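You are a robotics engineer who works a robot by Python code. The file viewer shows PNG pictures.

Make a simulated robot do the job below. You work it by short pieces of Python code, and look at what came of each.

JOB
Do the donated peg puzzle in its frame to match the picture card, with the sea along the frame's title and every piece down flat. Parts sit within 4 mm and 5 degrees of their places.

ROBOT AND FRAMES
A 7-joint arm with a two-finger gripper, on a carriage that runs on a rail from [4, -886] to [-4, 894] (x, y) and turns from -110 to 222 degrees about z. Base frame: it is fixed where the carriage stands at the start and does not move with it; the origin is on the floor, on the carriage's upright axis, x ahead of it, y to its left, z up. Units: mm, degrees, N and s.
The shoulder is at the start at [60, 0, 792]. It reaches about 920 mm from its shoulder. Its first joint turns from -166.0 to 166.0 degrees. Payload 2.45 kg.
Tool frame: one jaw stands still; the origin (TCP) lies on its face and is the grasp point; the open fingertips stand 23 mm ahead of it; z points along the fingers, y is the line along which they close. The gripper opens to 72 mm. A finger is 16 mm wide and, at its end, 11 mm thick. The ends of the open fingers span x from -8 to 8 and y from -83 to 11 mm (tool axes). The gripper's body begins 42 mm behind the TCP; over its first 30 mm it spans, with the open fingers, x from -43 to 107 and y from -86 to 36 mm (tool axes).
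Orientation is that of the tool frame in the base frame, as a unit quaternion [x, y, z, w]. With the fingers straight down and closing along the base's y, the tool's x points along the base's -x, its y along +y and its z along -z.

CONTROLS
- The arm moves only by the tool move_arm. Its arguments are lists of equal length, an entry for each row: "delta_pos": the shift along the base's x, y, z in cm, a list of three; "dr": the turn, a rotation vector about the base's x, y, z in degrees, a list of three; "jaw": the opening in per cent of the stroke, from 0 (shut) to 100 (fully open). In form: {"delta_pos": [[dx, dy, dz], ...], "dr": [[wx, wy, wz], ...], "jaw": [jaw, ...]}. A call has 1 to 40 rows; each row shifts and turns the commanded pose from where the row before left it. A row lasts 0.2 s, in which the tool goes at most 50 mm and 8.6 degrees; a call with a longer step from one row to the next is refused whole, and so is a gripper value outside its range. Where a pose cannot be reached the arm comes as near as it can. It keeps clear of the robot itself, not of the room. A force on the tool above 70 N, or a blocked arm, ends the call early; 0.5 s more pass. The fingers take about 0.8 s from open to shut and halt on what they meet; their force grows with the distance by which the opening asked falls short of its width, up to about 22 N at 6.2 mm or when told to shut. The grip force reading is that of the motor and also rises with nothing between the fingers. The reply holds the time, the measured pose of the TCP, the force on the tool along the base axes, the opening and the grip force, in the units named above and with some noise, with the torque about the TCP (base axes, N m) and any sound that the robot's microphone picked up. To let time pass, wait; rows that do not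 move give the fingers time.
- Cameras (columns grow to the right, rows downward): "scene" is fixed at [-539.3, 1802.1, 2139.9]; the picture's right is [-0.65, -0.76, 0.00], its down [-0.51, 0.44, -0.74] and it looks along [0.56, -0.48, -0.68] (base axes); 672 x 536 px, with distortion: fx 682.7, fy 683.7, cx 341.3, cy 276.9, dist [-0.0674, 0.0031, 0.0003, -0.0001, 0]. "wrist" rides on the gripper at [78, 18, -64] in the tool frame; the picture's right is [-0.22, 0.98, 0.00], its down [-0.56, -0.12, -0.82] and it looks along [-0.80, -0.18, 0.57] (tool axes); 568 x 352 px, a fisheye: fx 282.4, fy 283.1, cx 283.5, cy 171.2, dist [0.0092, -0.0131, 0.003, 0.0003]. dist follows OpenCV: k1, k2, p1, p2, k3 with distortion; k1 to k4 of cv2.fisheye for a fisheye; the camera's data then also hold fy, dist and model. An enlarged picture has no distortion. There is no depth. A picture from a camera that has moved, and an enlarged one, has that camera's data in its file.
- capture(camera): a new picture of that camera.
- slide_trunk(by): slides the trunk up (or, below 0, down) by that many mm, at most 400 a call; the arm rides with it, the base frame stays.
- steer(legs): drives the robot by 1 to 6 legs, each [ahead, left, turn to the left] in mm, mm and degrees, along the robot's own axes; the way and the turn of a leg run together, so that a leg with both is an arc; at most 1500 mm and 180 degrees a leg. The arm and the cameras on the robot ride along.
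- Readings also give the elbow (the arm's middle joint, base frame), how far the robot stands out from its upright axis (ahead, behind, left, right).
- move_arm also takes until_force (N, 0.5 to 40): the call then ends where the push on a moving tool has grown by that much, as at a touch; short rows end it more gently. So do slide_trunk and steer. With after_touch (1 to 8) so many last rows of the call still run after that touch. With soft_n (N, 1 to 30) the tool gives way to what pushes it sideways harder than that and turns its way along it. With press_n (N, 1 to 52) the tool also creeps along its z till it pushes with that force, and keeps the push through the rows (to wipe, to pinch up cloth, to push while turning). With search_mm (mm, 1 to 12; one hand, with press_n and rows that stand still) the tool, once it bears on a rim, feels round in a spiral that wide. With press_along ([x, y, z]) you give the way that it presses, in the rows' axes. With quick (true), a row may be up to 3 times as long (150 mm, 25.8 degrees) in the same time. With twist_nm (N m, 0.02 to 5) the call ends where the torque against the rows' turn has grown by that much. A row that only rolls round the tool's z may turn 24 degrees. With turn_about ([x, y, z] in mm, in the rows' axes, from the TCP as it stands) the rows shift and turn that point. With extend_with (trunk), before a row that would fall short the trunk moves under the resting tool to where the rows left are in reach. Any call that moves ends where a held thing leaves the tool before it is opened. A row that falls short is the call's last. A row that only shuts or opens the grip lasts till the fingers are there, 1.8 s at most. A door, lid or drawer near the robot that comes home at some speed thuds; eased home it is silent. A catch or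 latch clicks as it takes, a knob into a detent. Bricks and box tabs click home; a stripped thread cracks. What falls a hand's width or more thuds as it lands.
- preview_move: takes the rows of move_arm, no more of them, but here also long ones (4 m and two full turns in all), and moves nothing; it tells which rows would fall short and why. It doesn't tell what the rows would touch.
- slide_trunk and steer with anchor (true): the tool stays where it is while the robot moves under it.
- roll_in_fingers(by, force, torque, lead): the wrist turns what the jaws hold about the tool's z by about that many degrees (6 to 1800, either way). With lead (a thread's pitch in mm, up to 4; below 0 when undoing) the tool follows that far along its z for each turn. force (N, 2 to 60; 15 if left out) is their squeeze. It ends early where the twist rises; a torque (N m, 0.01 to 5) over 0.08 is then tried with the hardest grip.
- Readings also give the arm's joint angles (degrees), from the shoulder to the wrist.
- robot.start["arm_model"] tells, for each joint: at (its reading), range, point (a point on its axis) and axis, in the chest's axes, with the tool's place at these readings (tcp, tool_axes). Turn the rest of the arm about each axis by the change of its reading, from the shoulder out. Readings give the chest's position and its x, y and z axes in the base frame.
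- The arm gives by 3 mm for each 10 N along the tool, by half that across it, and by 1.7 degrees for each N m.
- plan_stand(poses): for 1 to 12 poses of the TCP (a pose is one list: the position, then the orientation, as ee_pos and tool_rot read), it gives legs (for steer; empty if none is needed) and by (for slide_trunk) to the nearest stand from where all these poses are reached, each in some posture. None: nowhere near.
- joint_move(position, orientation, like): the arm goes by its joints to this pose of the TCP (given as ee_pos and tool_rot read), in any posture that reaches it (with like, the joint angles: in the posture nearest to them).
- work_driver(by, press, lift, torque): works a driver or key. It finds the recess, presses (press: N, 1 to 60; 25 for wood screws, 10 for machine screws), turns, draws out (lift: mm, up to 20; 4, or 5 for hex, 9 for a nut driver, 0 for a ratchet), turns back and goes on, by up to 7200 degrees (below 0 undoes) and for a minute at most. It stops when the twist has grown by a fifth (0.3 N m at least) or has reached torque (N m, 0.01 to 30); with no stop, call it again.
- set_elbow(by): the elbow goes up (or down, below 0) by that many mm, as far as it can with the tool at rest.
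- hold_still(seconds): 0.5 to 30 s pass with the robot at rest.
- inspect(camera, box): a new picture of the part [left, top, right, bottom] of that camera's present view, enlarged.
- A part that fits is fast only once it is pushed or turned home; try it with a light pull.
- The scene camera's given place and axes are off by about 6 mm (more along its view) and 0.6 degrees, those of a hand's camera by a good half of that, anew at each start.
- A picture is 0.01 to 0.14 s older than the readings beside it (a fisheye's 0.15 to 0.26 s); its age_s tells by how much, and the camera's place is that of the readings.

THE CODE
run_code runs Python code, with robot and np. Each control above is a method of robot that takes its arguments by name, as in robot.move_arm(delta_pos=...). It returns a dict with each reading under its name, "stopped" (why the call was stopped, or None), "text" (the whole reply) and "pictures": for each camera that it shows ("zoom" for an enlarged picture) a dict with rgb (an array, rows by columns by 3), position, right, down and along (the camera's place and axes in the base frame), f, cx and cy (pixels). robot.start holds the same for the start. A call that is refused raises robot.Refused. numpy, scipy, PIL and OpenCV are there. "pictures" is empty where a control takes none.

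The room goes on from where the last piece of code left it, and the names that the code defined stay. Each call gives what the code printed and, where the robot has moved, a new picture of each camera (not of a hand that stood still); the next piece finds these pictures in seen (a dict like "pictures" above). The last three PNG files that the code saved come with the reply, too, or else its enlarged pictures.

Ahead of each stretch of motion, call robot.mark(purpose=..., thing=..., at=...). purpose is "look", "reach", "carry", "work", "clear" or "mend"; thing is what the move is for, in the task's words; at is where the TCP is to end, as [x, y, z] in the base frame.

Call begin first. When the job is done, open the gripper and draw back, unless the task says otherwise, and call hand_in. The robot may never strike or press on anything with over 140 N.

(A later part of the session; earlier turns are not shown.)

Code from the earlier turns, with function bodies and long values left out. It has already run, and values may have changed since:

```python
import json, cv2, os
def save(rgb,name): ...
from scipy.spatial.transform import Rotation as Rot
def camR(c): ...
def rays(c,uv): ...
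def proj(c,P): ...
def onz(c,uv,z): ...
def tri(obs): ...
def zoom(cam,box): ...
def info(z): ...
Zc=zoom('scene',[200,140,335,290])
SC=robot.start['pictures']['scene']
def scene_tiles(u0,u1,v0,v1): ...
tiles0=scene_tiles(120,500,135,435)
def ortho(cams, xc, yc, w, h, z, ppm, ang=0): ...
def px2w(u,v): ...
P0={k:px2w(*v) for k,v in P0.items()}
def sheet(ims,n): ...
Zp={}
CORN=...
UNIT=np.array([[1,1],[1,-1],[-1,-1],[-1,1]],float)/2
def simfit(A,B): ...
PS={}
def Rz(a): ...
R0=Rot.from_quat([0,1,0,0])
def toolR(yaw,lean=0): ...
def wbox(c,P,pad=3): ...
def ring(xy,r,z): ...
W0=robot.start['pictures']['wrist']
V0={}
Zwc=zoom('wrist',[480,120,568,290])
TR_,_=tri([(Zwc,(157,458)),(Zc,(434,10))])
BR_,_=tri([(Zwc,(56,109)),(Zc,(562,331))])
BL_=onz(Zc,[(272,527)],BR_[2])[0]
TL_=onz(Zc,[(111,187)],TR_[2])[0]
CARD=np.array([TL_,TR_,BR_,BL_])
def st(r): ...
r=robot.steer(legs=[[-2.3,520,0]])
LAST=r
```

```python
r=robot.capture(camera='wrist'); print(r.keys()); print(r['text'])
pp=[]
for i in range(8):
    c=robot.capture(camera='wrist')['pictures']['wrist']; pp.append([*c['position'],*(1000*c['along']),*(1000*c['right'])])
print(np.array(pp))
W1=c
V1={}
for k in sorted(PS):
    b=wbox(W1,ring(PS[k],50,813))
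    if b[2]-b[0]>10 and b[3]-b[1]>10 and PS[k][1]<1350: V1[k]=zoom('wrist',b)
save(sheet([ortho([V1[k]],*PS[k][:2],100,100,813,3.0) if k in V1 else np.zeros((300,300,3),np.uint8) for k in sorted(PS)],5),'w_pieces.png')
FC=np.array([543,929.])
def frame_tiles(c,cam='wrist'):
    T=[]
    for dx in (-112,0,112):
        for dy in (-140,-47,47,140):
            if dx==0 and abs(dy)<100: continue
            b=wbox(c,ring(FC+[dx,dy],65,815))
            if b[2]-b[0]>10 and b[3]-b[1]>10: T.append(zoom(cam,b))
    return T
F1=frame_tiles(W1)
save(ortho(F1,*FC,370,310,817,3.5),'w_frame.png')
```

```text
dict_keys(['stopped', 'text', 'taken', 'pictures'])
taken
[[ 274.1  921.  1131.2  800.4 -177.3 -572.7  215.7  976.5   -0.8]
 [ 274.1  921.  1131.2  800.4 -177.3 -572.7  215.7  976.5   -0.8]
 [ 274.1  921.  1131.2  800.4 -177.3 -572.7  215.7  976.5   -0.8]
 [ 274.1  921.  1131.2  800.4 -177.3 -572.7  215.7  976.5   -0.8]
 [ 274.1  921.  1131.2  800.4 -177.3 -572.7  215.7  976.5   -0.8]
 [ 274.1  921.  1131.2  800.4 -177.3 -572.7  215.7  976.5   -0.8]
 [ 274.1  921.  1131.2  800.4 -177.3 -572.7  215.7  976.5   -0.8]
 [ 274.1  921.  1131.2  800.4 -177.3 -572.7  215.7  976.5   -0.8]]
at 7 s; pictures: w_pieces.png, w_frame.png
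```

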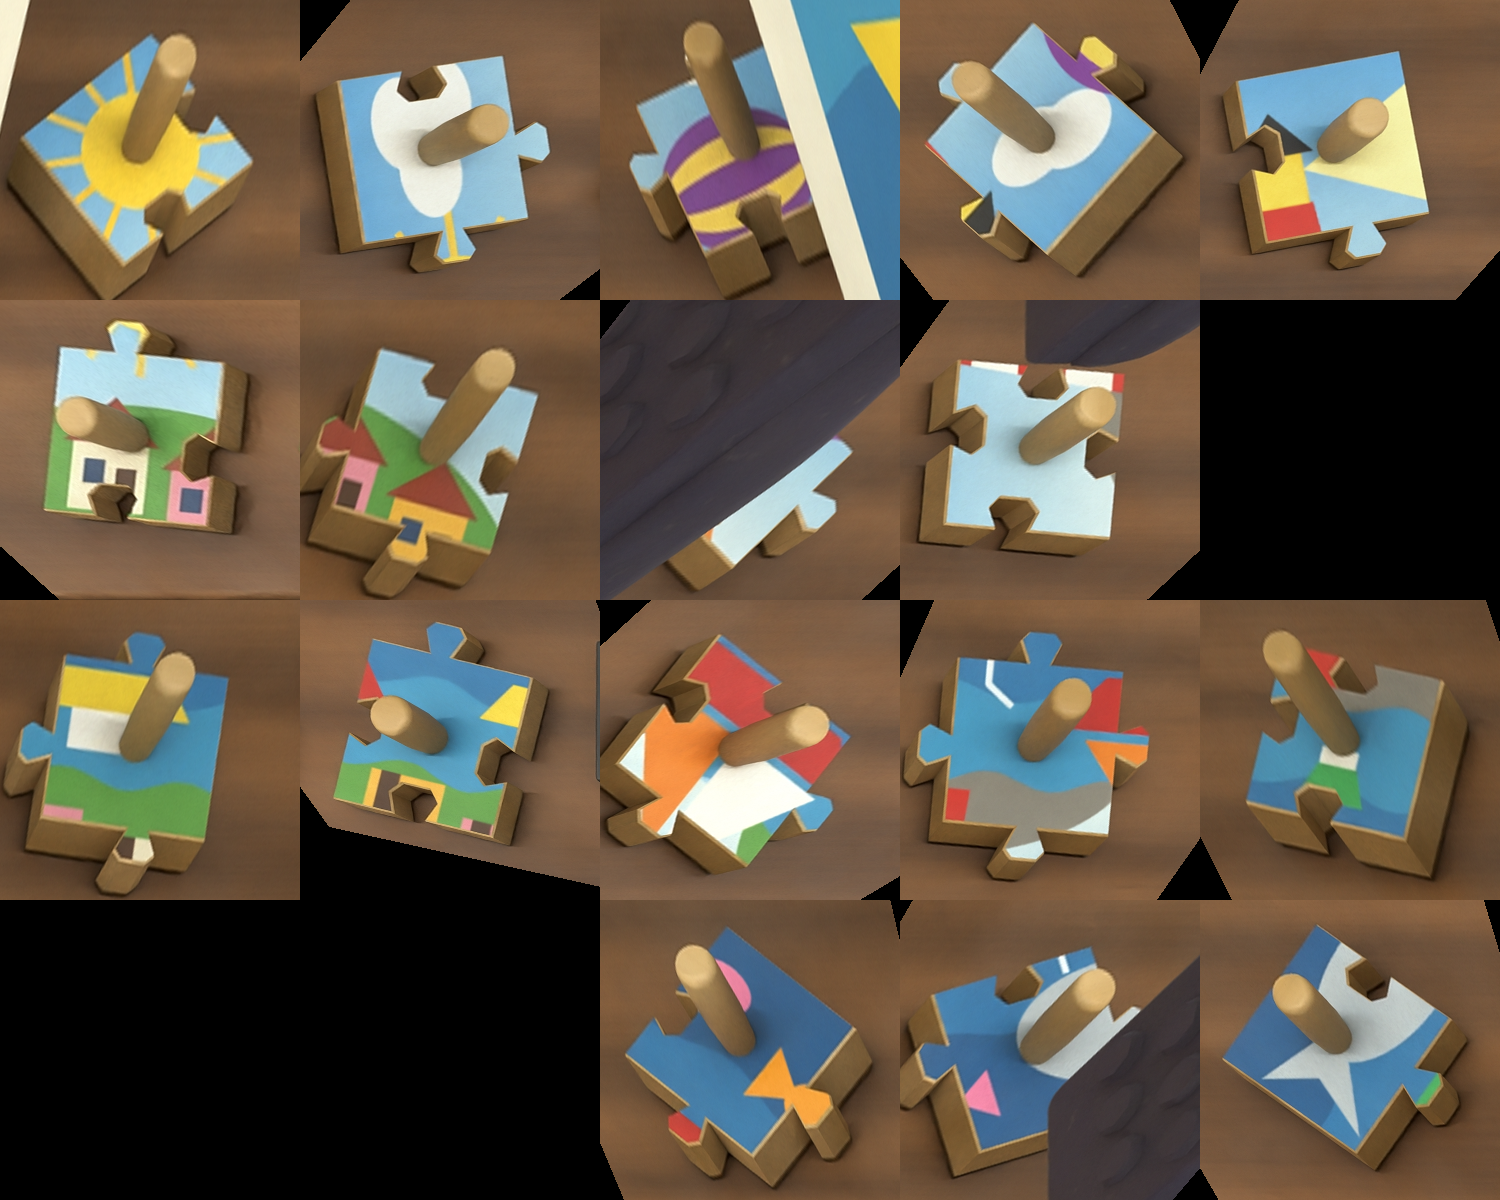

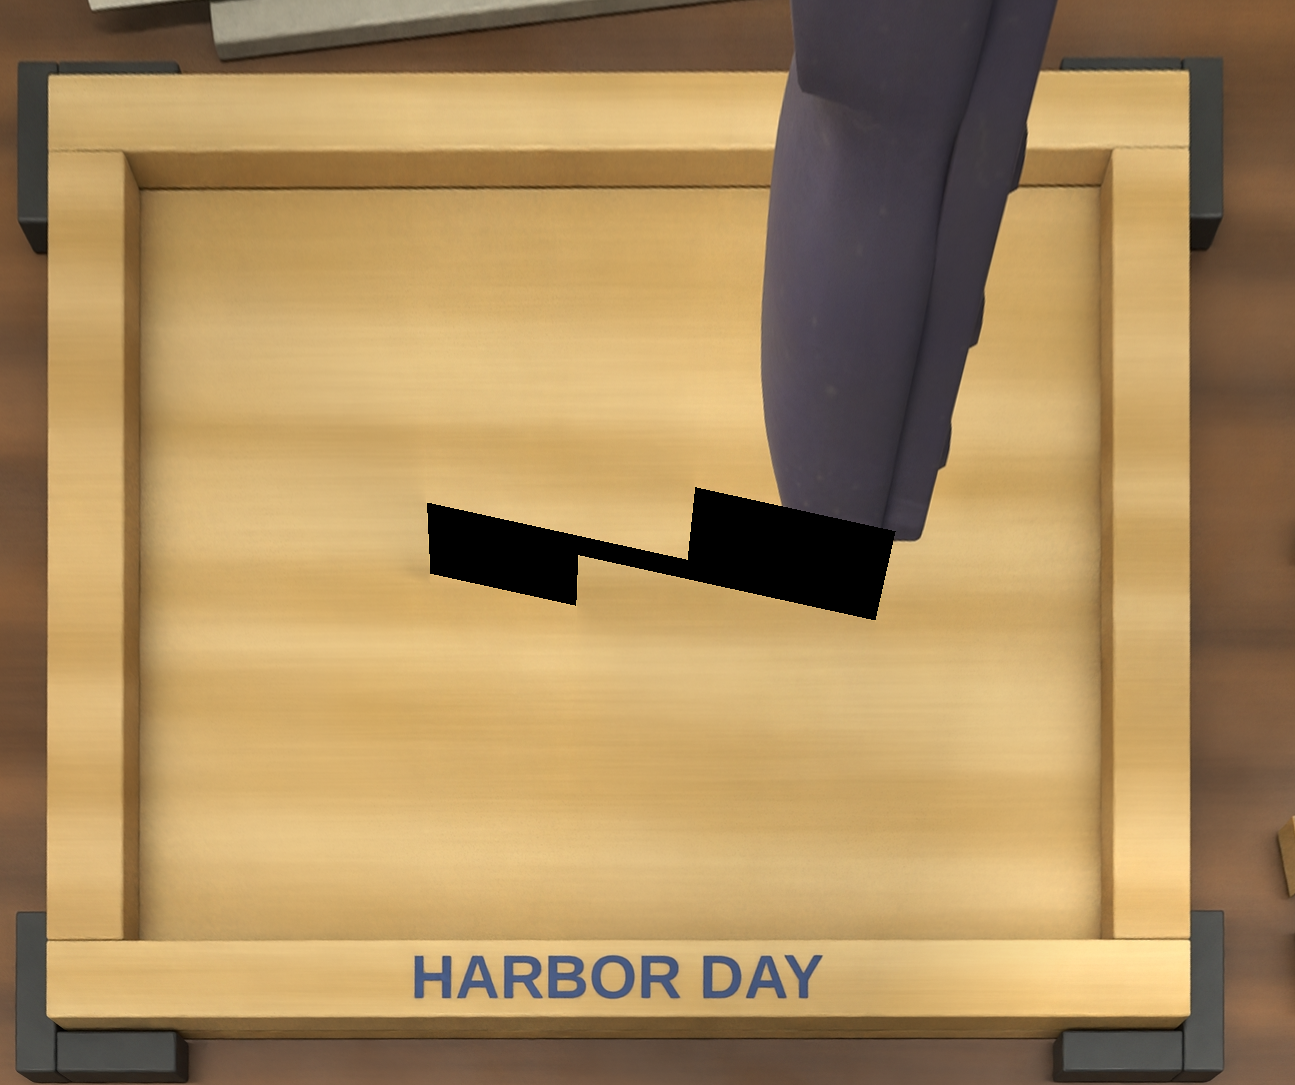

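```python
S1=LAST
robot.mark(purpose='reach',thing='puzzle pieces left of the frame',at=[351,1277,1066])
r=robot.steer(legs=[[-1.7,374,0]]); st(r); LAST=r; S2=r
W2=robot.capture(camera='wrist')['pictures']['wrist']; print(info(W2))
V2={}
for k in sorted(PS):
    b=wbox(W2,ring(PS[k],50,813))
    if b[2]-b[0]>10 and b[3]-b[1]>10 and PS[k][1]>650: V2[k]=zoom('wrist',b)
F2=frame_tiles(W2)
save(sheet([ortho([V2[k]],*PS[k][:2],100,100,813,3.0) for k in V2],5),'w_pieces.png')
save(ortho(F2,*FC,370,310,817,2.5),'w_frame.png')
```

```text
{'stopped': None, 'time': 9.2, 'ee_pos': [352.5, 1276.5, 1066.9], 'tool_rot': [-0.001, 1.0, 0.0, 0.001], 'force': [0.5, -0.4, -0.3], 'gripper_width': 72.2, 'joint angles': [-52.6, 20.4, -0.2, 95.6, -21.1, 75.4, 31.3], 'elbow': [163.2, 1036.8, 1357.2], 'robot x, y, heading': [-5.5, 890.2, -0.1], 'chest position': [-2.6, 891.1, 988.9]}
{'position': array([ 273.1, 1295.3, 1129.1]), 'right': array([0.22, 0.98, 0.  ]), 'down': array([ 0.56, -0.12,  0.82]), 'along': array([ 0.8 , -0.18, -0.57]), 'f': 282.4, 'cx': 283.5, 'cy': 171.2, 'fy': 283.1, 'dist': array([ 0.01, -0.01,  0.  ,  0.  ]), 'model': 'fisheye', 'age_s': 0.213, 'rgb': (352, 568, 3)}
at 9 s; pictures: scene, wrist, w_pieces.png, w_frame.png
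```

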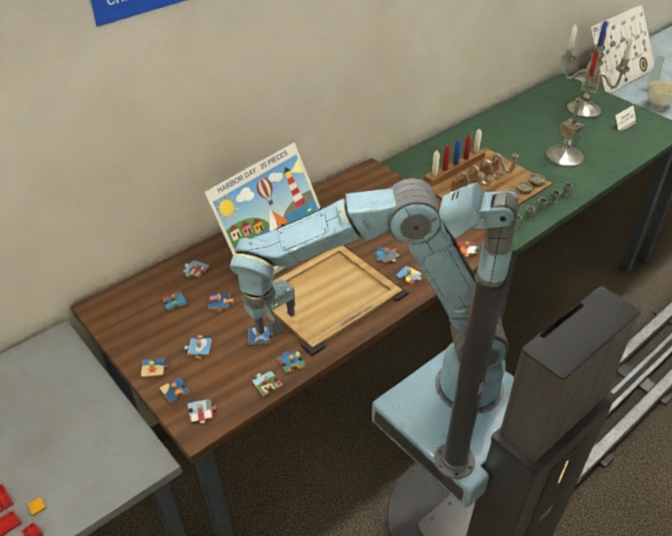

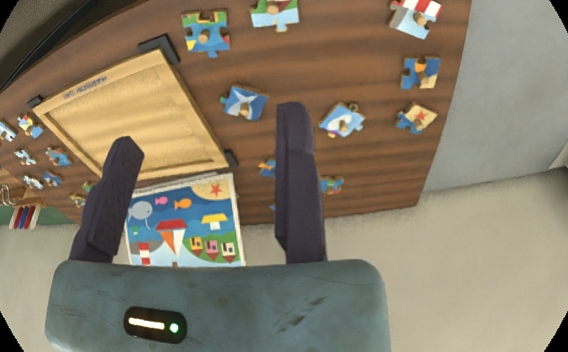

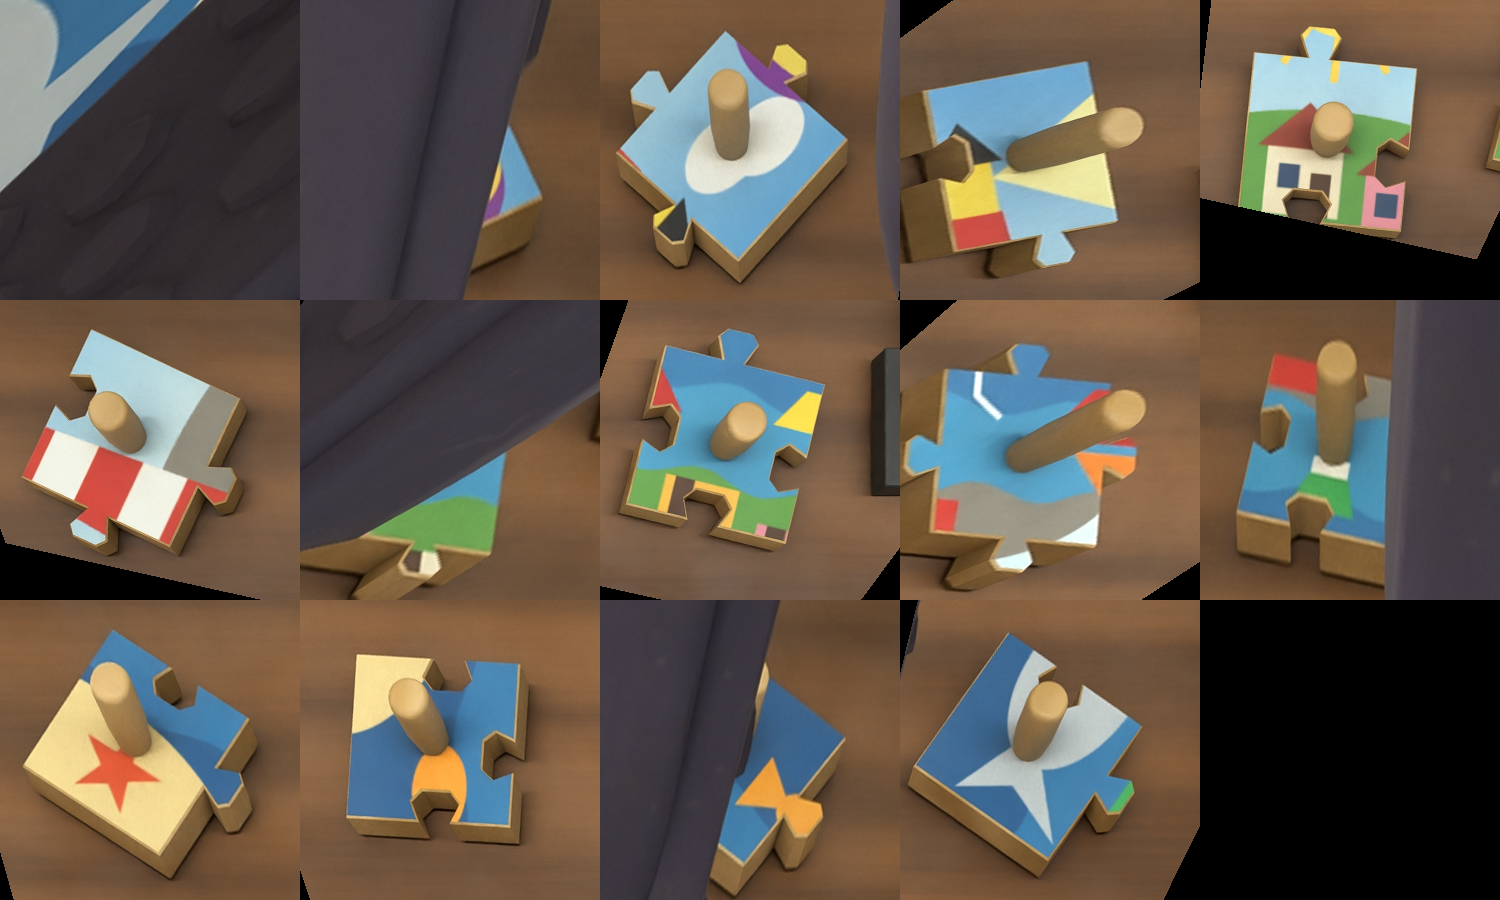

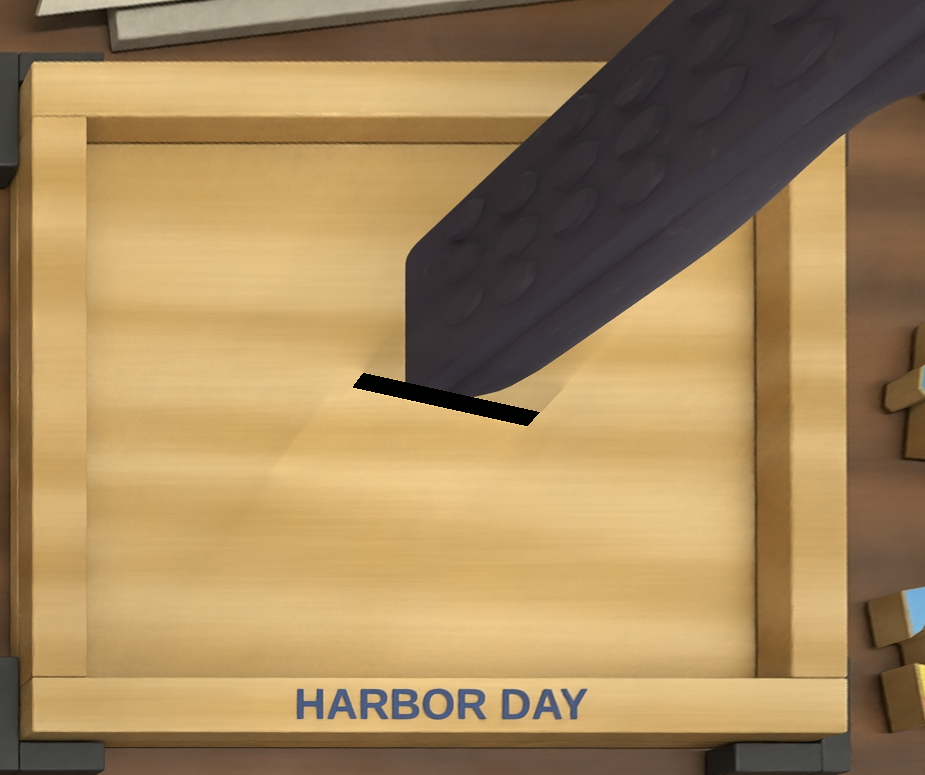

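```python
print(seen['wrist']['position'],W2['position'])
lib=r'''
from scipy.optimize import least_squares
from scipy.ndimage import gaussian_filter1d
def rot2(a):
    a=np.radians(a); return np.array([[np.cos(a),-np.sin(a)],[np.sin(a),np.cos(a)]])
WOOD=np.array([0.75,0.565,0.345]); WOOD/=np.linalg.norm(WOOD)
def posed(t,p,R):
    d=dict(t); d['position']=np.array(p); d['right'],d['down'],d['along']=R.T; return d
def vt(v): return [posed(t,v['p'],v['R']) for t in v['tiles']]
def sample(v,P):
    """P: (n,m,3) groups; each group from the best tile. returns (n,m,3), ok(n), px per unit angle"""
    n,m=P.shape[:2]; out=np.zeros((n,m,3),np.float32); best=np.zeros(n)
    q=(P-v['p'])@v['R']; front=(q[...,2]>5).all(1)
    nn=q[...,:2]/np.maximum(q[...,2:3],1e-6)
    for t in v['tiles']:
        uv=(nn*t['f']+[t['cx'],t['cy']]).astype(np.float32); H,W=t['rgb'].shape[:2]
        ok=front&(uv[...,0].min(1)>1)&(uv[...,0].max(1)<W-2)&(uv[...,1].min(1)>1)&(uv[...,1].max(1)<H-2)&(t['f']>best)
        if not ok.any(): continue
        im=cv2.remap(np.asarray(t['rgb'],np.uint8),uv[ok][...,0],uv[ok][...,1],cv2.INTER_LINEAR)
        good=(im.astype(int).sum(2).min(1)>12)
        idx=np.where(ok)[0][good]; out[idx]=im[good]; best[idx]=t['f']
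    return out,best>0,best
def seg_box(o,P,lo,hi):
    d=P-o; d=np.where(abs(d)<1e-9,1e-9,d); t1=(np.array(lo)-o)/d; t2=(np.array(hi)-o)/d
    a=np.minimum(t1,t2).max(1); b=np.maximum(t1,t2).min(1)
    return (a<b)&(b>0.05)&(a<0.995)
MNT_P=np.array([78,18,-64.]); MNT_R=R0.as_matrix().T@camR(robot.start['pictures']['wrist'])
U_,_,V_=np.linalg.svd(MNT_R); MNT_R=U_@V_
def occluded(v,P):
    occ=np.zeros(len(P),bool); o=v['p']
    if v['cam']=='wrist':
        q=((P-o)@v['R'])@MNT_R.T+MNT_P; w=v['w']
        for lo,hi in (([-11,-3,-45],[11,17,26]),([-11,-w-17,-45],[11,-w+3,26]),([-43,-90,-80],[30,40,-40])):
            occ|=seg_box(MNT_P,q,lo,hi)
    for (x,y,a,z) in v.get('occ',[]):
        Rm=np.eye(3); Rm[:2,:2]=rot2(a); c=np.array([x,y,z]); oo=(o-c)@Rm; q=(P-c)@Rm
        occ|=seg_box(oo,q,[-7.5,-7.5,0.5],[7.5,7.5,23])
        low=q[:,2]<-3
        if low.any():
            for lo,hi in (([-29,-29,-11],[29,29,1]),([-41,-13,-11],[41,13,1]),([-13,-41,-11],[13,41,1])):
                occ|=low&seg_box(oo,q,lo,hi)
    return occ
SIDE_N=np.array([[1,0],[0,-1],[-1,0],[0,1]],float)
def piece_edges(v,pose,z,s,rng,us=(-24,-21.5,-19,-16.5,-14,14,16.5,19,21.5,24),M=None):
    """returns rays (camera frame), side normal (piece frame), sigma"""
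    N=np.repeat(SIDE_N,len(us),0); T=np.c_[-N[:,1],N[:,0]]; u=np.tile(us,4)
    Rm=rot2(pose[2]); C=(N*s/2+T*u[:,None])@Rm.T+pose[:2]; Nw=N@Rm.T; Tw=T@Rm.T
    ts=np.arange(-rng-1.0,rng+0.61,0.06); al=np.array([-0.8,-0.4,0,0.4,0.8])
    G=C[:,None,None,:]+Nw[:,None,None,:]*ts[None,:,None,None]+Tw[:,None,None,:]*al[None,None,:,None]
    G=np.concatenate([G,np.full(G.shape[:3]+(1,),z)],-1)
    col,ok,ff=sample(v,G.reshape(len(C),-1,3)); col=col.reshape(len(C),len(ts),len(al),3).mean(2)
    ok&=~occluded(v,np.c_[C,np.full(len(C),z)])
    out=[]
    for i in np.where(ok)[0]:
        e=col[i]-np.outer(col[i]@WOOD,WOOD); e=gaussian_filter1d(e,1.0,axis=0)
        ein=e[:10].mean(0); m=np.linalg.norm(ein)
        if m<22: continue
        p=e@ein/m**2
        j=np.where(p<0.5)[0]
        if len(j)==0 or j[0]<10: continue
        j=j[0]; jj=max(0,j-16); ein=e[jj:max(jj+3,j-9)].mean(0); m=np.linalg.norm(ein)
        if m<22: continue
        p=e@ein/m**2; j2=np.where(p[jj:]<0.5)[0]
        if len(j2)==0 or j2[0]==0: continue
        j=jj+j2[0]
        if np.linalg.norm(e[j:j+16],axis=1).min()>max(0.45*m,14): continue
        t=ts[j-1]+0.06*(p[j-1]-0.5)/(p[j-1]-p[j])
        X=np.array([*(C[i]+Nw[i]*t),z]); d=(X-v['p']); D=np.linalg.norm(d); dn=d/D
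        res=D/min(ff[i],v['fmax'])/np.sqrt(max(1-(dn[:2]@Nw[i])**2/max(1-(dn[:2]@Tw[i])**2,1e-6),1e-3))
        out.append([*(dn@v['R']),*N[i],np.hypot(0.05,0.35*res)])
    return np.array(out).reshape(-1,6)
def hit(p,R,r,z):
    d=r@R.T; return p+d*((z-p[2])/d[:,2])[:,None]
def piece_res(p,R,E,pose,z,s):
    X=hit(p,R,E[:,:3],z); q=(X[:,:2]-pose[:2])@rot2(pose[2])
    return (q*E[:,3:5]).sum(1)-s/2
def frame_edges(v,F,rng,step=6):
    """F: x,y,yaw,z,a_in,b_in,rim,depth ; kinds 0 inner top,1 outer top,2 floor line"""
    rows=[]
    for n in SIDE_N:
        h=F[4]/2 if n[0] else F[5]/2; L=F[5]/2 if n[0] else F[4]/2; t=np.array([-n[1],n[0]])
        inner_wall_seen=(((v['p'][:2]-F[:2])@rot2(F[2]))@n)<h-0.25*(v['p'][2]-F[3])
        outer_wall_seen=(((v['p'][:2]-F[:2])@rot2(F[2]))@n)>h+F[6]-0.02*(v['p'][2]-F[3])
        for u in np.arange(-L+5,L-4,step):
            if inner_wall_seen: rows.append([*(n*h+t*u),F[3],*n,0,1])
            if inner_wall_seen and v.get('floor',False): rows.append([*(n*h+t*u),F[3]-F[7],*n,2,0])
            rows.append([*(n*(h+F[6])+t*u),F[3],*n,1,-1])
    rows=np.array(rows); Rm=rot2(F[2]); C=rows[:,:2]@Rm.T+F[:2]; N=rows[:,3:5]; Nw=N@Rm.T; Tw=np.c_[-Nw[:,1],Nw[:,0]]
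    ts=np.arange(-rng-0.4,rng+0.41,0.06); al=np.linspace(-2.5,2.5,11)
    G=C[:,None,None,:]+Nw[:,None,None,:]*ts[None,:,None,None]+Tw[:,None,None,:]*al[None,None,:,None]
    G=np.concatenate([G,np.broadcast_to(rows[:,2][:,None,None,None],G.shape[:3]+(1,))],-1)
    col,ok,ff=sample(v,G.reshape(len(C),-1,3)); lum=col.reshape(len(C),len(ts),len(al),3).mean((2,3))
    for du in (-2.5,2.5): ok&=~occluded(v,np.c_[C+Tw*du,rows[:,2]])
    out=[]
    for i in np.where(ok)[0]:
        X=np.array([*C[i],rows[i,2]]); d=X-v['p']; D=np.linalg.norm(d); dn=d/D
        res=D/min(ff[i],v['fmax'])/np.sqrt(max(1-(dn[:2]@Nw[i])**2/max(1-(dn[:2]@Tw[i])**2,1e-6),1e-3))
        sg=max(1.5,0.8*res/0.06)
        if rows[i,6]==0: g=gaussian_filter1d(lum[i],sg,order=2,mode='nearest')*sg**2; th=2.0
        else: g=rows[i,6]*gaussian_filter1d(lum[i],sg,order=1,mode='nearest')*sg; th=3.0
        j=np.argmax(g)
        if j<5 or j>len(ts)-6 or g[j]<th: continue
        t=ts[j]+0.06*0.5*(g[j-1]-g[j+1])/(g[j-1]-2*g[j]+g[j+1])
        X=np.array([*(C[i]+Nw[i]*t),rows[i,2]]); d=X-v['p']; dn=d/np.linalg.norm(d)
        out.append([*(dn@v['R']),*N[i],np.hypot(0.08,0.5*res),rows[i,5]])
    return np.array(out).reshape(-1,7)
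def frame_res(p,R,E,F):
    X=hit(p,R,E[:,:3],F[3]-F[7]*(E[:,6]==2)); q=(X[:,:2]-F[:2])@rot2(F[2])
    h=np.where(E[:,3]!=0,F[4]/2,F[5]/2)+F[6]*(E[:,6]==1)
    return (q*E[:,3:5]).sum(1)-h
def orthoR(R):
    U,_,V=np.linalg.svd(R); return U@V
def mkview(cam,tiles,w=72,**kw):
    t=tiles[0]; p=np.array(t['position'],float); R=orthoR(camR(t))
    return dict(cam=cam,tiles=tiles,p0=p,R0=R,p=p.copy(),R=R.copy(),w=w,fmax=1700 if cam=='wrist' else 4100,**kw)
def fit_piece(v,pose,z,s,rngs=(4,2,1,0.6)):
    pose=np.array(pose,float)
    for rg in rngs:
        E=piece_edges(v,pose,z,s,rg)
        if len(E)<8: return pose,E,None
        p0=pose.copy()
        f=lambda x: np.r_[piece_res(v['p'],v['R'],E,x,z,s)/0.3,(x-p0)/5]
        pose=least_squares(f,pose,loss='cauchy',f_scale=max(1,rg)).x
    return pose,E,piece_res(v['p'],v['R'],E,pose,z,s)
'''
open('lib1.py','w').write(lib); exec(lib)
occ0=[(*PS[k],813) for k in PS]
vS=mkview('scene',list(Zp.values())+tiles0,occ=occ0,floor=True)
v0=mkview('wrist',list(V0.values()),occ=occ0); v1=mkview('wrist',list(V1.values())+F1,occ=occ0,floor=True); v2=mkview('wrist',list(V2.values())+F2,occ=occ0,floor=True)
VIEWS=[vS,v0,v1,v2]
for v,V,zz in ((vS,Zp,0),(v0,V0,0),(v1,V1,0),(v2,V2,0)):
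    v['E']={}; v['fit']={}
    for k in V:
        best=None
        for off in ([0,0],[0,4],[0,-4],[3,3],[-3,3],[0,8]):
            v['occ']=[(*(PS[k]+[*off,0]),813)]
            pose,E,res=fit_piece(v,PS[k]+[*off,0],813,54.3,(3,2,1.2))
            if res is not None:
                sc=(abs(res)<0.5).sum()
                if best is None or sc>best[0]: best=(sc,pose,E,res)
        if best and best[0]>=18:
            v['E'][k]=best[2]; v['fit'][k]=best[1]
    v['occ']=[]
    print({k:(len(v['E'][k]),np.round(v['fit'][k]-PS[k],1).tolist()) for k in v['E']})
```

```text
[ 273.1 1295.3 1129.1] [ 273.1 1295.3 1129.1]
{(0, 0): (28, [0.6, -0.9, 0.1]), (0, 1): (37, [0.2, 0.4, -0.2]), (0, 2): (37, [0.2, -0.3, -0.0]), (0, 3): (40, [0.1, 0.2, -0.1]), (0, 4): (36, [0.5, 0.0, 0.1]), (1, 0): (40, [0.4, 0.0, -0.2]), (1, 1): (31, [0.4, -0.2, -0.3]), (1, 2): (39, [0.0, 0.4, 0.1]), (1, 3): (39, [0.1, -0.0, 0.1]), (1, 4): (40, [0.4, 0.2, -0.3]), (2, 0): (35, [-0.1, -0.0, -0.7]), (2, 1): (36, [0.4, 0.2, -0.3]), (2, 2): (40, [1.3, -0.1, -0.6]), (2, 3): (39, [0.5, -0.1, -0.5]), (2, 4): (40, [0.3, 0.2, -0.5]), (3, 0): (40, [0.1, 0.1, -0.1]), (3, 1): (40, [-0.1, 0.3, -0.2]), (3, 2): (40, [0.1, 0.5, -0.4]), (3, 3): (37, [-0.0, 0.3, 0.3]), (3, 4): (40, [0.4, 0.1, -0.2])}
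{(0, 0): (39, [-0.1, 2.0, -0.4]), (0, 1): (40, [1.7, 6.7, -0.8]), (0, 4): (40, [2.7, 5.7, -0.5]), (1, 1): (28, [-0.2, 4.4, -0.9]), (1, 2): (35, [0.2, 6.2, -0.4]), (1, 3): (40, [1.3, 6.0, -0.7]), (2, 0): (32, [1.2, 3.6, -1.1]), (2, 2): (33, [1.5, 7.5, -1.2]), (2, 3): (35, [2.3, 5.1, -0.7]), (3, 3): (40, [0.8, 5.1, -0.4])}
{(0, 0): (33, [0.5, 4.1, -0.3]), (0, 1): (40, [0.3, 5.3, -0.6]), (0, 2): (21, [1.8, 1.9, -0.4]), (0, 3): (40, [4.2, 3.5, -0.5]), (0, 4): (40, [1.2, 5.5, -0.3]), (1, 0): (39, [4.6, 5.6, -0.7]), (1, 1): (32, [0.1, 4.7, -0.6]), (1, 3): (20, [0.4, 4.9, -0.4]), (2, 0): (38, [1.0, 4.8, -0.9]), (2, 1): (37, [4.1, 6.0, -0.7]), (2, 2): (34, [-0.1, 5.0, -1.1]), (2, 3): (37, [1.4, 5.3, -0.6]), (2, 4): (32, [3.3, 2.2, -0.7]), (3, 2): (38, [3.2, 3.4, -0.7]), (3, 4): (40, [4.1, 4.7, -0.6])}
{(0, 3): (30, [1.8, 5.8, -0.6]), (0, 4): (39, [-1.9, 9.1, -0.3]), (1, 0): (34, [2.8, 7.5, -0.5]), (1, 4): (40, [4.3, 6.6, -0.8]), (2, 1): (37, [2.0, 8.0, -0.7]), (2, 3): (34, [-2.3, 9.2, -0.4]), (2, 4): (19, [-0.2, 4.9, -1.0]), (3, 0): (36, [2.9, 4.8, -0.3]), (3, 1): (40, [3.4, 5.9, -0.7]), (3, 4): (40, [1.6, 7.1, -0.6])}
at 9 s; pictures: none, as the robot has not moved
```

```python
lib2=r'''
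def rv(x): return Rot.from_rotvec(np.radians(x)).as_matrix()
def fit_frame(v,F,rngs=(3,1.5,0.8)):
    F=np.array(F,float)
    for rg in rngs:
        E=frame_edges(v,F,rg); F0=F.copy()
        f=lambda x: np.r_[frame_res(v['p'],v['R'],E,x)/0.3,(x-F0)/[5,5,2,1,1,1,.3,1]]
        F=least_squares(f,F,loss='cauchy',f_scale=max(1,rg)).x
    return F,E
'''
exec(lib2)
Finit=np.array([543.,937.3,0.15,817,225.7,282.8,22,10])
for v,off in ((vS,[-2,-6]),(v1,[2.3,0]),(v2,[0,2.3])):
    F=Finit.copy(); F[:2]+=off; F,E=fit_frame(v,F); v['EF']=E; res=frame_res(v['p'],v['R'],E,F)
    print(F,len(E),np.median(abs(res)),[(E[:,6]==i).sum() for i in range(3)])
KEYS=sorted(PS)
def pack(): 
    return np.r_[np.zeros(6),np.zeros(6),np.zeros(18),813,54.3,Finit,np.array([PS[k]+[1.5,5,-0.6] for k in KEYS]).ravel()]
def setcams(x):
    vS['p']=vS['p0']+x[0:3]; vS['R']=vS['R0']@rv(x[3:6])
    for i,v in enumerate((v0,v1,v2)):
        n=x[12+6*i:18+6*i]
        v['p']=v['p0']+v['R0']@x[6:9]+n[:3]; v['R']=v['R0']@rv(x[9:12])@rv(n[3:])
def resid(x):
    setcams(x); out=[]
    pp=x[40:].reshape(-1,3)
    for v in VIEWS:
        for k,E in v['E'].items(): out.append(piece_res(v['p'],v['R'],E,pp[KEYS.index(k)],x[30],x[31])/E[:,5])
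        if 'EF' in v: out.append(frame_res(v['p'],v['R'],v['EF'],x[32:40])/v['EF'][:,5])
    e=np.concatenate(out); e=np.sign(e)*np.sqrt(4*np.log1p(e**2/4))*0.5
    return np.r_[e,x[0:3]/6,x[3:6]/0.5,x[6:9]/2.5,x[9:12]/0.3,(x[12:30].reshape(3,6)/[.8,.8,.8,.07,.07,.07]).ravel()]
x=pack()
for it in range(3):
    sol=least_squares(resid,x,x_scale='jac',max_nfev=60); x=sol.x; setcams(x)
    pp=x[40:].reshape(-1,3)
    print(sol.cost,len(sol.fun),'scene',x[:6],'mount',x[6:12],'\n',x[12:30].reshape(3,6),'z,s',x[30:32],'F',x[32:40])
    for v in VIEWS:
        v['occ']=[(*q,x[30]) for q in pp]
        for k in list(v['E']): v['E'][k]=piece_edges(v,pp[KEYS.index(k)],x[30],x[31],0.7)
        if 'EF' in v: v['EF']=frame_edges(v,x[32:40],0.8)
cov=np.linalg.inv(sol.jac.T@sol.jac); sd=np.sqrt(np.diag(cov)); print('sd',sd[:12],sd[30:43])
for v in VIEWS:
    e=np.concatenate([piece_res(v['p'],v['R'],E,pp[KEYS.index(k)],x[30],x[31]) for k,E in v['E'].items()]); print(len(e),np.median(e),np.median(abs(e)))
    if 'EF' in v:
        E=v['EF']; e=frame_res(v['p'],v['R'],E,x[32:40])
        print([(kd,tuple(n),int(m.sum()),round(float(np.median(e[m])),2)) for kd in range(3) for n in SIDE_N for m in [(E[:,6]==kd)&(E[:,3]==n[0])&(E[:,4]==n[1])] if m.any()])
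XB=x.copy()
```

```text
[540.15 930.8    0.38 816.82 225.16 281.8   21.94   8.75] 330 0.09782336062708907 [np.int64(83), np.int64(166), np.int64(81)]
[542.15 937.28   0.03 817.12 225.67 282.59  21.86   9.1 ] 343 0.08145801286525511 [np.int64(100), np.int64(146), np.int64(97)]
[539.77 937.58   0.01 816.38 224.85 282.27  22.01   9.1 ] 238 0.08332490479143217 [np.int64(50), np.int64(138), np.int64(50)]
201.4894561728447 2927 scene [ 3.17  4.53  4.11 -0.15 -0.04  0.16] mount [-0.81 -0.74  0.1  -0.14  0.31 -0.02] 
 [[-0.02  0.11 -0.44 -0.    0.02 -0.01]
 [ 0.06  0.45 -0.92  0.   -0.01  0.05]
 [-0.09 -0.63  1.29 -0.01  0.01 -0.05]] z,s [812.31  54.49] F [541.47 939.06   0.2  817.95 225.25 281.22  21.8    9.04]
190.2639083842613 2881 scene [ 3.23  4.62  4.09 -0.14 -0.04  0.16] mount [-0.83 -0.74  0.09 -0.14  0.31 -0.02] 
 [[-0.02  0.1  -0.41 -0.    0.02 -0.01]
 [ 0.06  0.45 -0.93  0.   -0.01  0.06]
 [-0.09 -0.62  1.27 -0.01  0.01 -0.05]] z,s [812.3  54.5] F [541.47 939.05   0.2  817.94 225.26 281.23  21.8    9.04]
190.76745948318887 2881 scene [ 3.23  4.62  4.09 -0.14 -0.04  0.16] mount [-0.83 -0.75  0.09 -0.14  0.31 -0.02] 
 [[-0.02  0.1  -0.4  -0.    0.02 -0.01]
 [ 0.06  0.45 -0.93  0.   -0.01  0.06]
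 [-0.09 -0.62  1.27 -0.01  0.01 -0.05]] z,s [812.3  54.5] F [541.47 939.05   0.2  817.94 225.26 281.23  21.8    9.04]
sd [2.71 2.67 2.61 0.02 0.05 0.05 2.32 2.31 2.33 0.04 0.07 0.06] [2.42 0.07 2.4  2.39 0.07 2.41 0.31 0.36 0.05 0.06 2.54 2.51 0.15]
730 0.18138618120212158 0.18930551093153092
[(0, (np.float64(1.0), np.float64(0.0)), 46, -0.15), (0, (np.float64(0.0), np.float64(-1.0)), 37, 0.05), (1, (np.float64(1.0), np.float64(0.0)), 46, -0.0), (1, (np.float64(0.0), np.float64(-1.0)), 37, 0.05), (1, (np.float64(-1.0), np.float64(0.0)), 46, 0.0), (1, (np.float64(0.0), np.float64(1.0)), 37, -0.07), (2, (np.float64(1.0), np.float64(0.0)), 46, 0.16), (2, (np.float64(0.0), np.float64(-1.0)), 35, 0.08)]
348 -0.042667627360009064 0.052672399024418226
511 -0.02717745059899812 0.07028388923379225
[(0, (np.float64(1.0), np.float64(0.0)), 26, -0.08), (0, (np.float64(0.0), np.float64(-1.0)), 37, 0.0), (0, (np.float64(0.0), np.float64(1.0)), 37, 0.06), (1, (np.float64(1.0), np.float64(0.0)), 26, 0.2), (1, (np.float64(0.0), np.float64(-1.0)), 37, -0.07), (1, (np.float64(-1.0), np.float64(0.0)), 46, 0.0), (1, (np.float64(0.0), np.float64(1.0)), 37, -0.06), (2, (np.float64(1.0), np.float64(0.0)), 26, -0.02), (2, (np.float64(0.0), np.float64(-1.0)), 35, 0.03), (2, (np.float64(0.0), np.float64(1.0)), 37, -0.0)]
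349 -0.0444163091183114 0.059535358252421844
[(0, (np.float64(1.0), np.float64(0.0)), 24, -0.14), (0, (np.float64(0.0), np.float64(-1.0)), 26, -0.05), (1, (np.float64(1.0), np.float64(0.0)), 28, 0.12), (1, (np.float64(0.0), np.float64(-1.0)), 28, 0.17), (1, (np.float64(-1.0), np.float64(0.0)), 46, -0.02), (1, (np.float64(0.0), np.float64(1.0)), 37, 0.04), (2, (np.float64(1.0), np.float64(0.0)), 24, -0.06), (2, (np.float64(0.0), np.float64(-1.0)), 26, -0.18)]
at 9 s; pictures: none, as the robot has not moved
```

```python
pp=XB[40:].reshape(-1,3); PP={k:pp[i].copy() for i,k in enumerate(KEYS)}
ZT=XB[30]; FR=XB[32:40].copy(); SP=54.42
def grid(im,ppm,step=5,col=(255,0,255)):
    im=im.copy(); H,W=im.shape[:2]
    for t in np.arange(-60,61,step):
        u=int(round((W-1)/2+t*ppm)); cv2.line(im,(u,0),(u,10),col,1); cv2.line(im,(0,u),(10,u),col,1)
    return im
ims=[]
for k,v in (((2,1),v2),((1,0),v2),((2,2),v0),((2,3),v1)):
    ims.append(grid(ortho(vt(v),*PP[k][:2],84,84,ZT,10,PP[k][2]),10))
save(sheet(ims,2),'detail.png')
for k in KEYS: print(k,PP[k])
```

```text
(0, 0) [815.13 694.6   38.68]
(0, 1) [424.45 599.45  98.92]
(0, 2) [ 873.07 1165.35  -64.77]
(0, 3) [ 605.06 1319.75 -131.57]
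(0, 4) [446.4  711.64  10.62]
(1, 0) [ 392.36 1256.6    -5.42]
(1, 1) [743.01 577.16 -16.62]
(1, 2) [617.15 464.05 -45.8 ]
(1, 3) [519.49 569.62  84.98]
(1, 4) [ 429.26 1427.76   65.03]
(2, 0) [703.63 687.86 171.63]
(2, 1) [ 407.08 1167.84  166.38]
(2, 2) [418.08 492.96 141.66]
(2, 3) [554.37 698.1  174.9 ]
(2, 4) [ 797.72 1282.96  -13.13]
(3, 0) [ 622.3  1448.7   -32.89]
(3, 1) [ 523.64 1442.44  -93.14]
(3, 2) [ 715.6  1186.54  141.5 ]
(3, 3) [622.57 576.92  16.88]
(3, 4) [ 536.93 1178.99 -124.98]
at 9 s; pictures: detail.png
```

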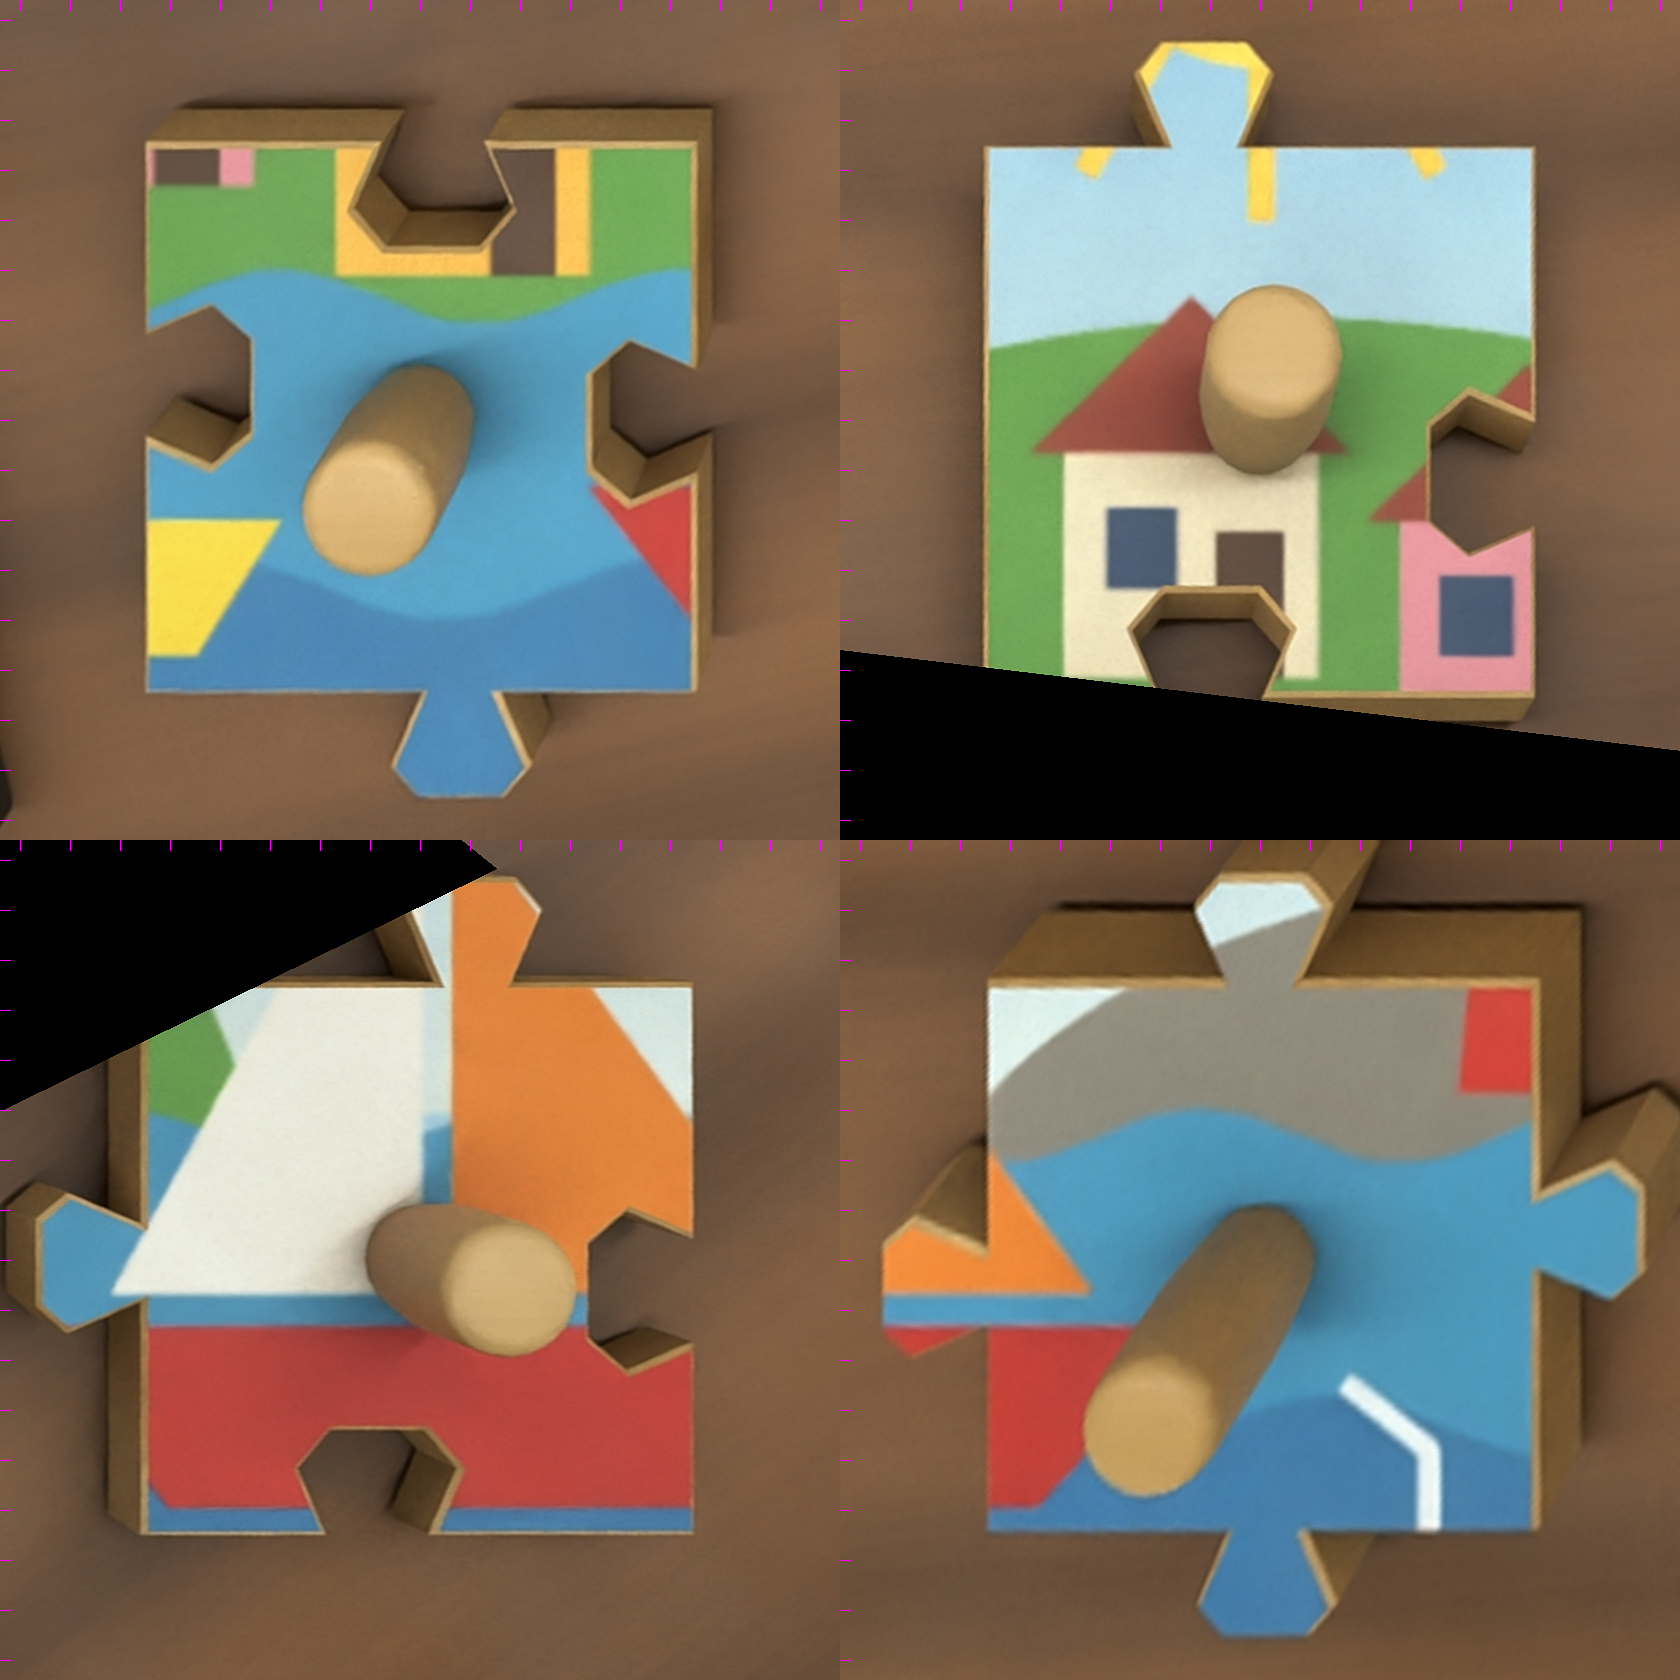

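```python
MP=MNT_P+MNT_R@XB[6:9]; MR=MNT_R@rv(XB[9:12]); print(MP)
ims=[]
for box,ys in (([265,90,325,140],(0,11)),([100,128,155,178],(-72.2,-83.2))):
    z=zoom('wrist',box); c=posed(z,MP,MR); im=z['rgb'].astype(np.uint8).copy()
    im=(255*(im/255.)**0.6).astype(np.uint8)
    for y in ys:
        for x_ in (-8,8):
            a,b=proj(c,[[x_,y,23],[x_,y,5]]); cv2.line(im,tuple(np.int32(a)),tuple(np.int32(b)),(0,255,0) if y==ys[0] else (255,255,0),1)
        a,b=proj(c,[[-8,y,23],[8,y,23]]); cv2.line(im,tuple(np.int32(a)),tuple(np.int32(b)),(0,255,0) if y==ys[0] else (255,255,0),1)
    ims.append(im); print(info(z))
save(sheet(ims,2),'fing.png')
```

```text
[ 78.53  17.27 -63.34]
{'position': array([ 273.1, 1295.3, 1129.1]), 'right': array([0.22, 0.98, 0.  ]), 'down': array([ 0.56, -0.12,  0.82]), 'along': array([ 0.8 , -0.18, -0.57]), 'f': 2118.9, 'cx': 194.2, 'cy': 716.2, 'age_s': 0.213, 'rgb': (568, 568, 3)}
{'position': array([ 273.1, 1295.3, 1129.1]), 'right': array([0.22, 0.98, 0.  ]), 'down': array([ 0.56, -0.12,  0.82]), 'along': array([ 0.8 , -0.18, -0.57]), 'f': 2051.7, 'cx': 1570.1, 'cy': 439.3, 'age_s': 0.213, 'rgb': (568, 568, 3)}
at 9 s; pictures: fing.png
```

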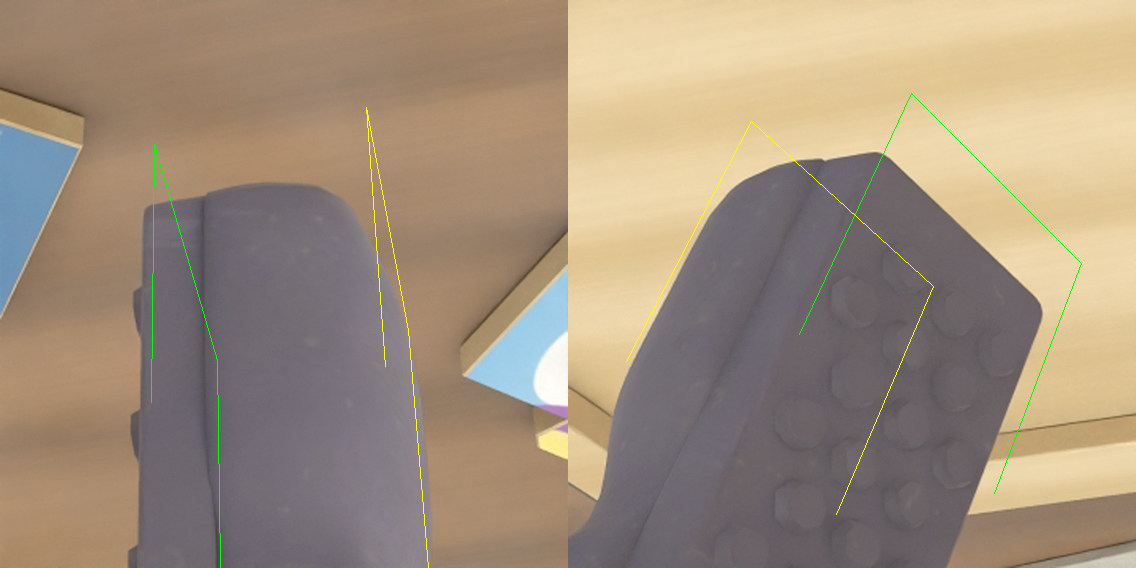

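```python
za=zoom('wrist',[265,90,325,140]); zb=zoom('wrist',[100,128,155,178])
def f(p):
    w=p[3]; a=posed(za,p[:3],MR); b=posed(zb,p[:3],MR)
    e=[proj(a,[w,0,23])[0]-[144.5,203],proj(b,[w,-72.2,23])[0]-[315,149],proj(b,[-w,-72.2,23])[0]-[478,305]]
    return np.r_[np.concatenate(e)/3,(w-8)/0.5]
s_=least_squares(f,[*MP,8]); print(s_.x,s_.fun)
AM=robot.start['arm_model']; Q0=np.array(AM['at']); RNG=np.array(AM['range'])
AX=np.array(AM['axis']); AX/=np.linalg.norm(AX,axis=1)[:,None]; PT=np.array(AM['point'])
def fk(q,chest):
    R=np.eye(3); t=np.array(chest,float); pts=[]; axs=[]
    for i in range(7):
        pts.append(R@PT[i]+t); axs.append(R@AX[i])
        Ri=Rot.from_rotvec(AX[i]*np.radians(q[i]-Q0[i])).as_matrix()
        t=t+R@(PT[i]-Ri@PT[i]); R=R@Ri
    return R@np.array(AM['tcp'])+t, R@orthoR(np.array(AM['tool_axes']).T), np.array(pts), np.array(axs)
def ik(q,chest,p,R,n=60):
    q=np.array(q,float)
    for i in range(n):
        pp_,RR,pts,axs=fk(q,chest)
        e=np.r_[p-pp_,200*Rot.from_matrix(R@RR.T).as_rotvec()]
        if np.linalg.norm(e)<0.05: break
        J=np.r_[np.cross(axs,pp_-pts).T,200*axs.T]
        dq=np.degrees(J.T@np.linalg.solve(J@J.T+25*np.eye(6),e)); dq*=min(1,8/abs(dq).max())
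        q=np.clip(q+dq,RNG[:,0],RNG[:,1])
    return q,np.linalg.norm(e)
CH=np.array([-3.5,892,989.])
print(fk(LAST['joint angles'],CH)[0],LAST['ee_pos'])
def toolF(az,lean): return Rz(az)*Rot.from_euler('y',-lean,degrees=True)*Rz(180)*R0
def cardd(P):
    a=CARD[3]; u=CARD[2]-a; v=CARD[0]-a; P=np.atleast_2d(P)-[2,5,0]
    s1=np.clip((P-a)@u/(u@u),0,1); s2=np.clip((P-a)@v/(v@v),0,1)
    return np.linalg.norm(P-(a+np.outer(s1,u)+np.outer(s2,v)),axis=1)
for k in [(0,2),(2,4),(3,0),(3,2),(3,1)]:
    print(k)
    azs={(0,2):(-20,-10,0,10),(2,4):(10,25),(3,0):(20,40),(3,2):(20,),(3,1):(40,)}[k]
    for az in azs:
        out=[]
        for lean in {(0,2):(45,50,55,60),(2,4):(30,35,40,45),(3,0):(15,20,25,30),(3,2):(0,5,10,15),(3,1):(0,5,10)}[k]:
            R=toolF(az,lean).as_matrix(); tcp=np.array([*PP[k][:2],ZT+15])-R@[0,-6,13]; Wc=tcp-R[:,2]*181.6
            out.append((lean,round(np.linalg.norm(Wc-CH-[60,0,0])),round(cardd(Wc)[0])))
        print('  ',az,out)
```

```text
[ 78.2   17.79 -59.25   7.47] [-0.02  0.1  -0.21 -0.17  0.25  0.07 -1.06]
[ 352.57 1276.87 1066.82] [352.5, 1276.5, 1066.9]
(0, 2)
   -20 [(45, 754, 113), (50, 747, 119), (55, 740, 124), (60, 735, 129)]
   -10 [(45, 740, 94), (50, 731, 99), (55, 723, 102), (60, 717, 105)]
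   0 [(45, 730, 74), (50, 720, 78), (55, 711, 80), (60, 704, 82)]
   10 [(45, 725, 55), (50, 714, 57), (55, 705, 59), (60, 697, 60)]
(2, 4)
   10 [(30, 744, 182), (35, 730, 185), (40, 718, 187), (45, 707, 189)]
   25 [(30, 741, 157), (35, 726, 156), (40, 713, 156), (45, 701, 155)]
(3, 0)
   20 [(15, 746, 388), (20, 731, 390), (25, 717, 392), (30, 704, 394)]
   40 [(15, 744, 371), (20, 727, 367), (25, 711, 364), (30, 696, 361)]
(3, 2)
   20 [(0, 722, 117), (5, 705, 124), (10, 688, 132), (15, 672, 141)]
(3, 1)
   40 [(0, 722, 425), (5, 705, 424), (10, 688, 423)]
at 9 s; pictures: 160_zoom.png, 161_zoom.png
```

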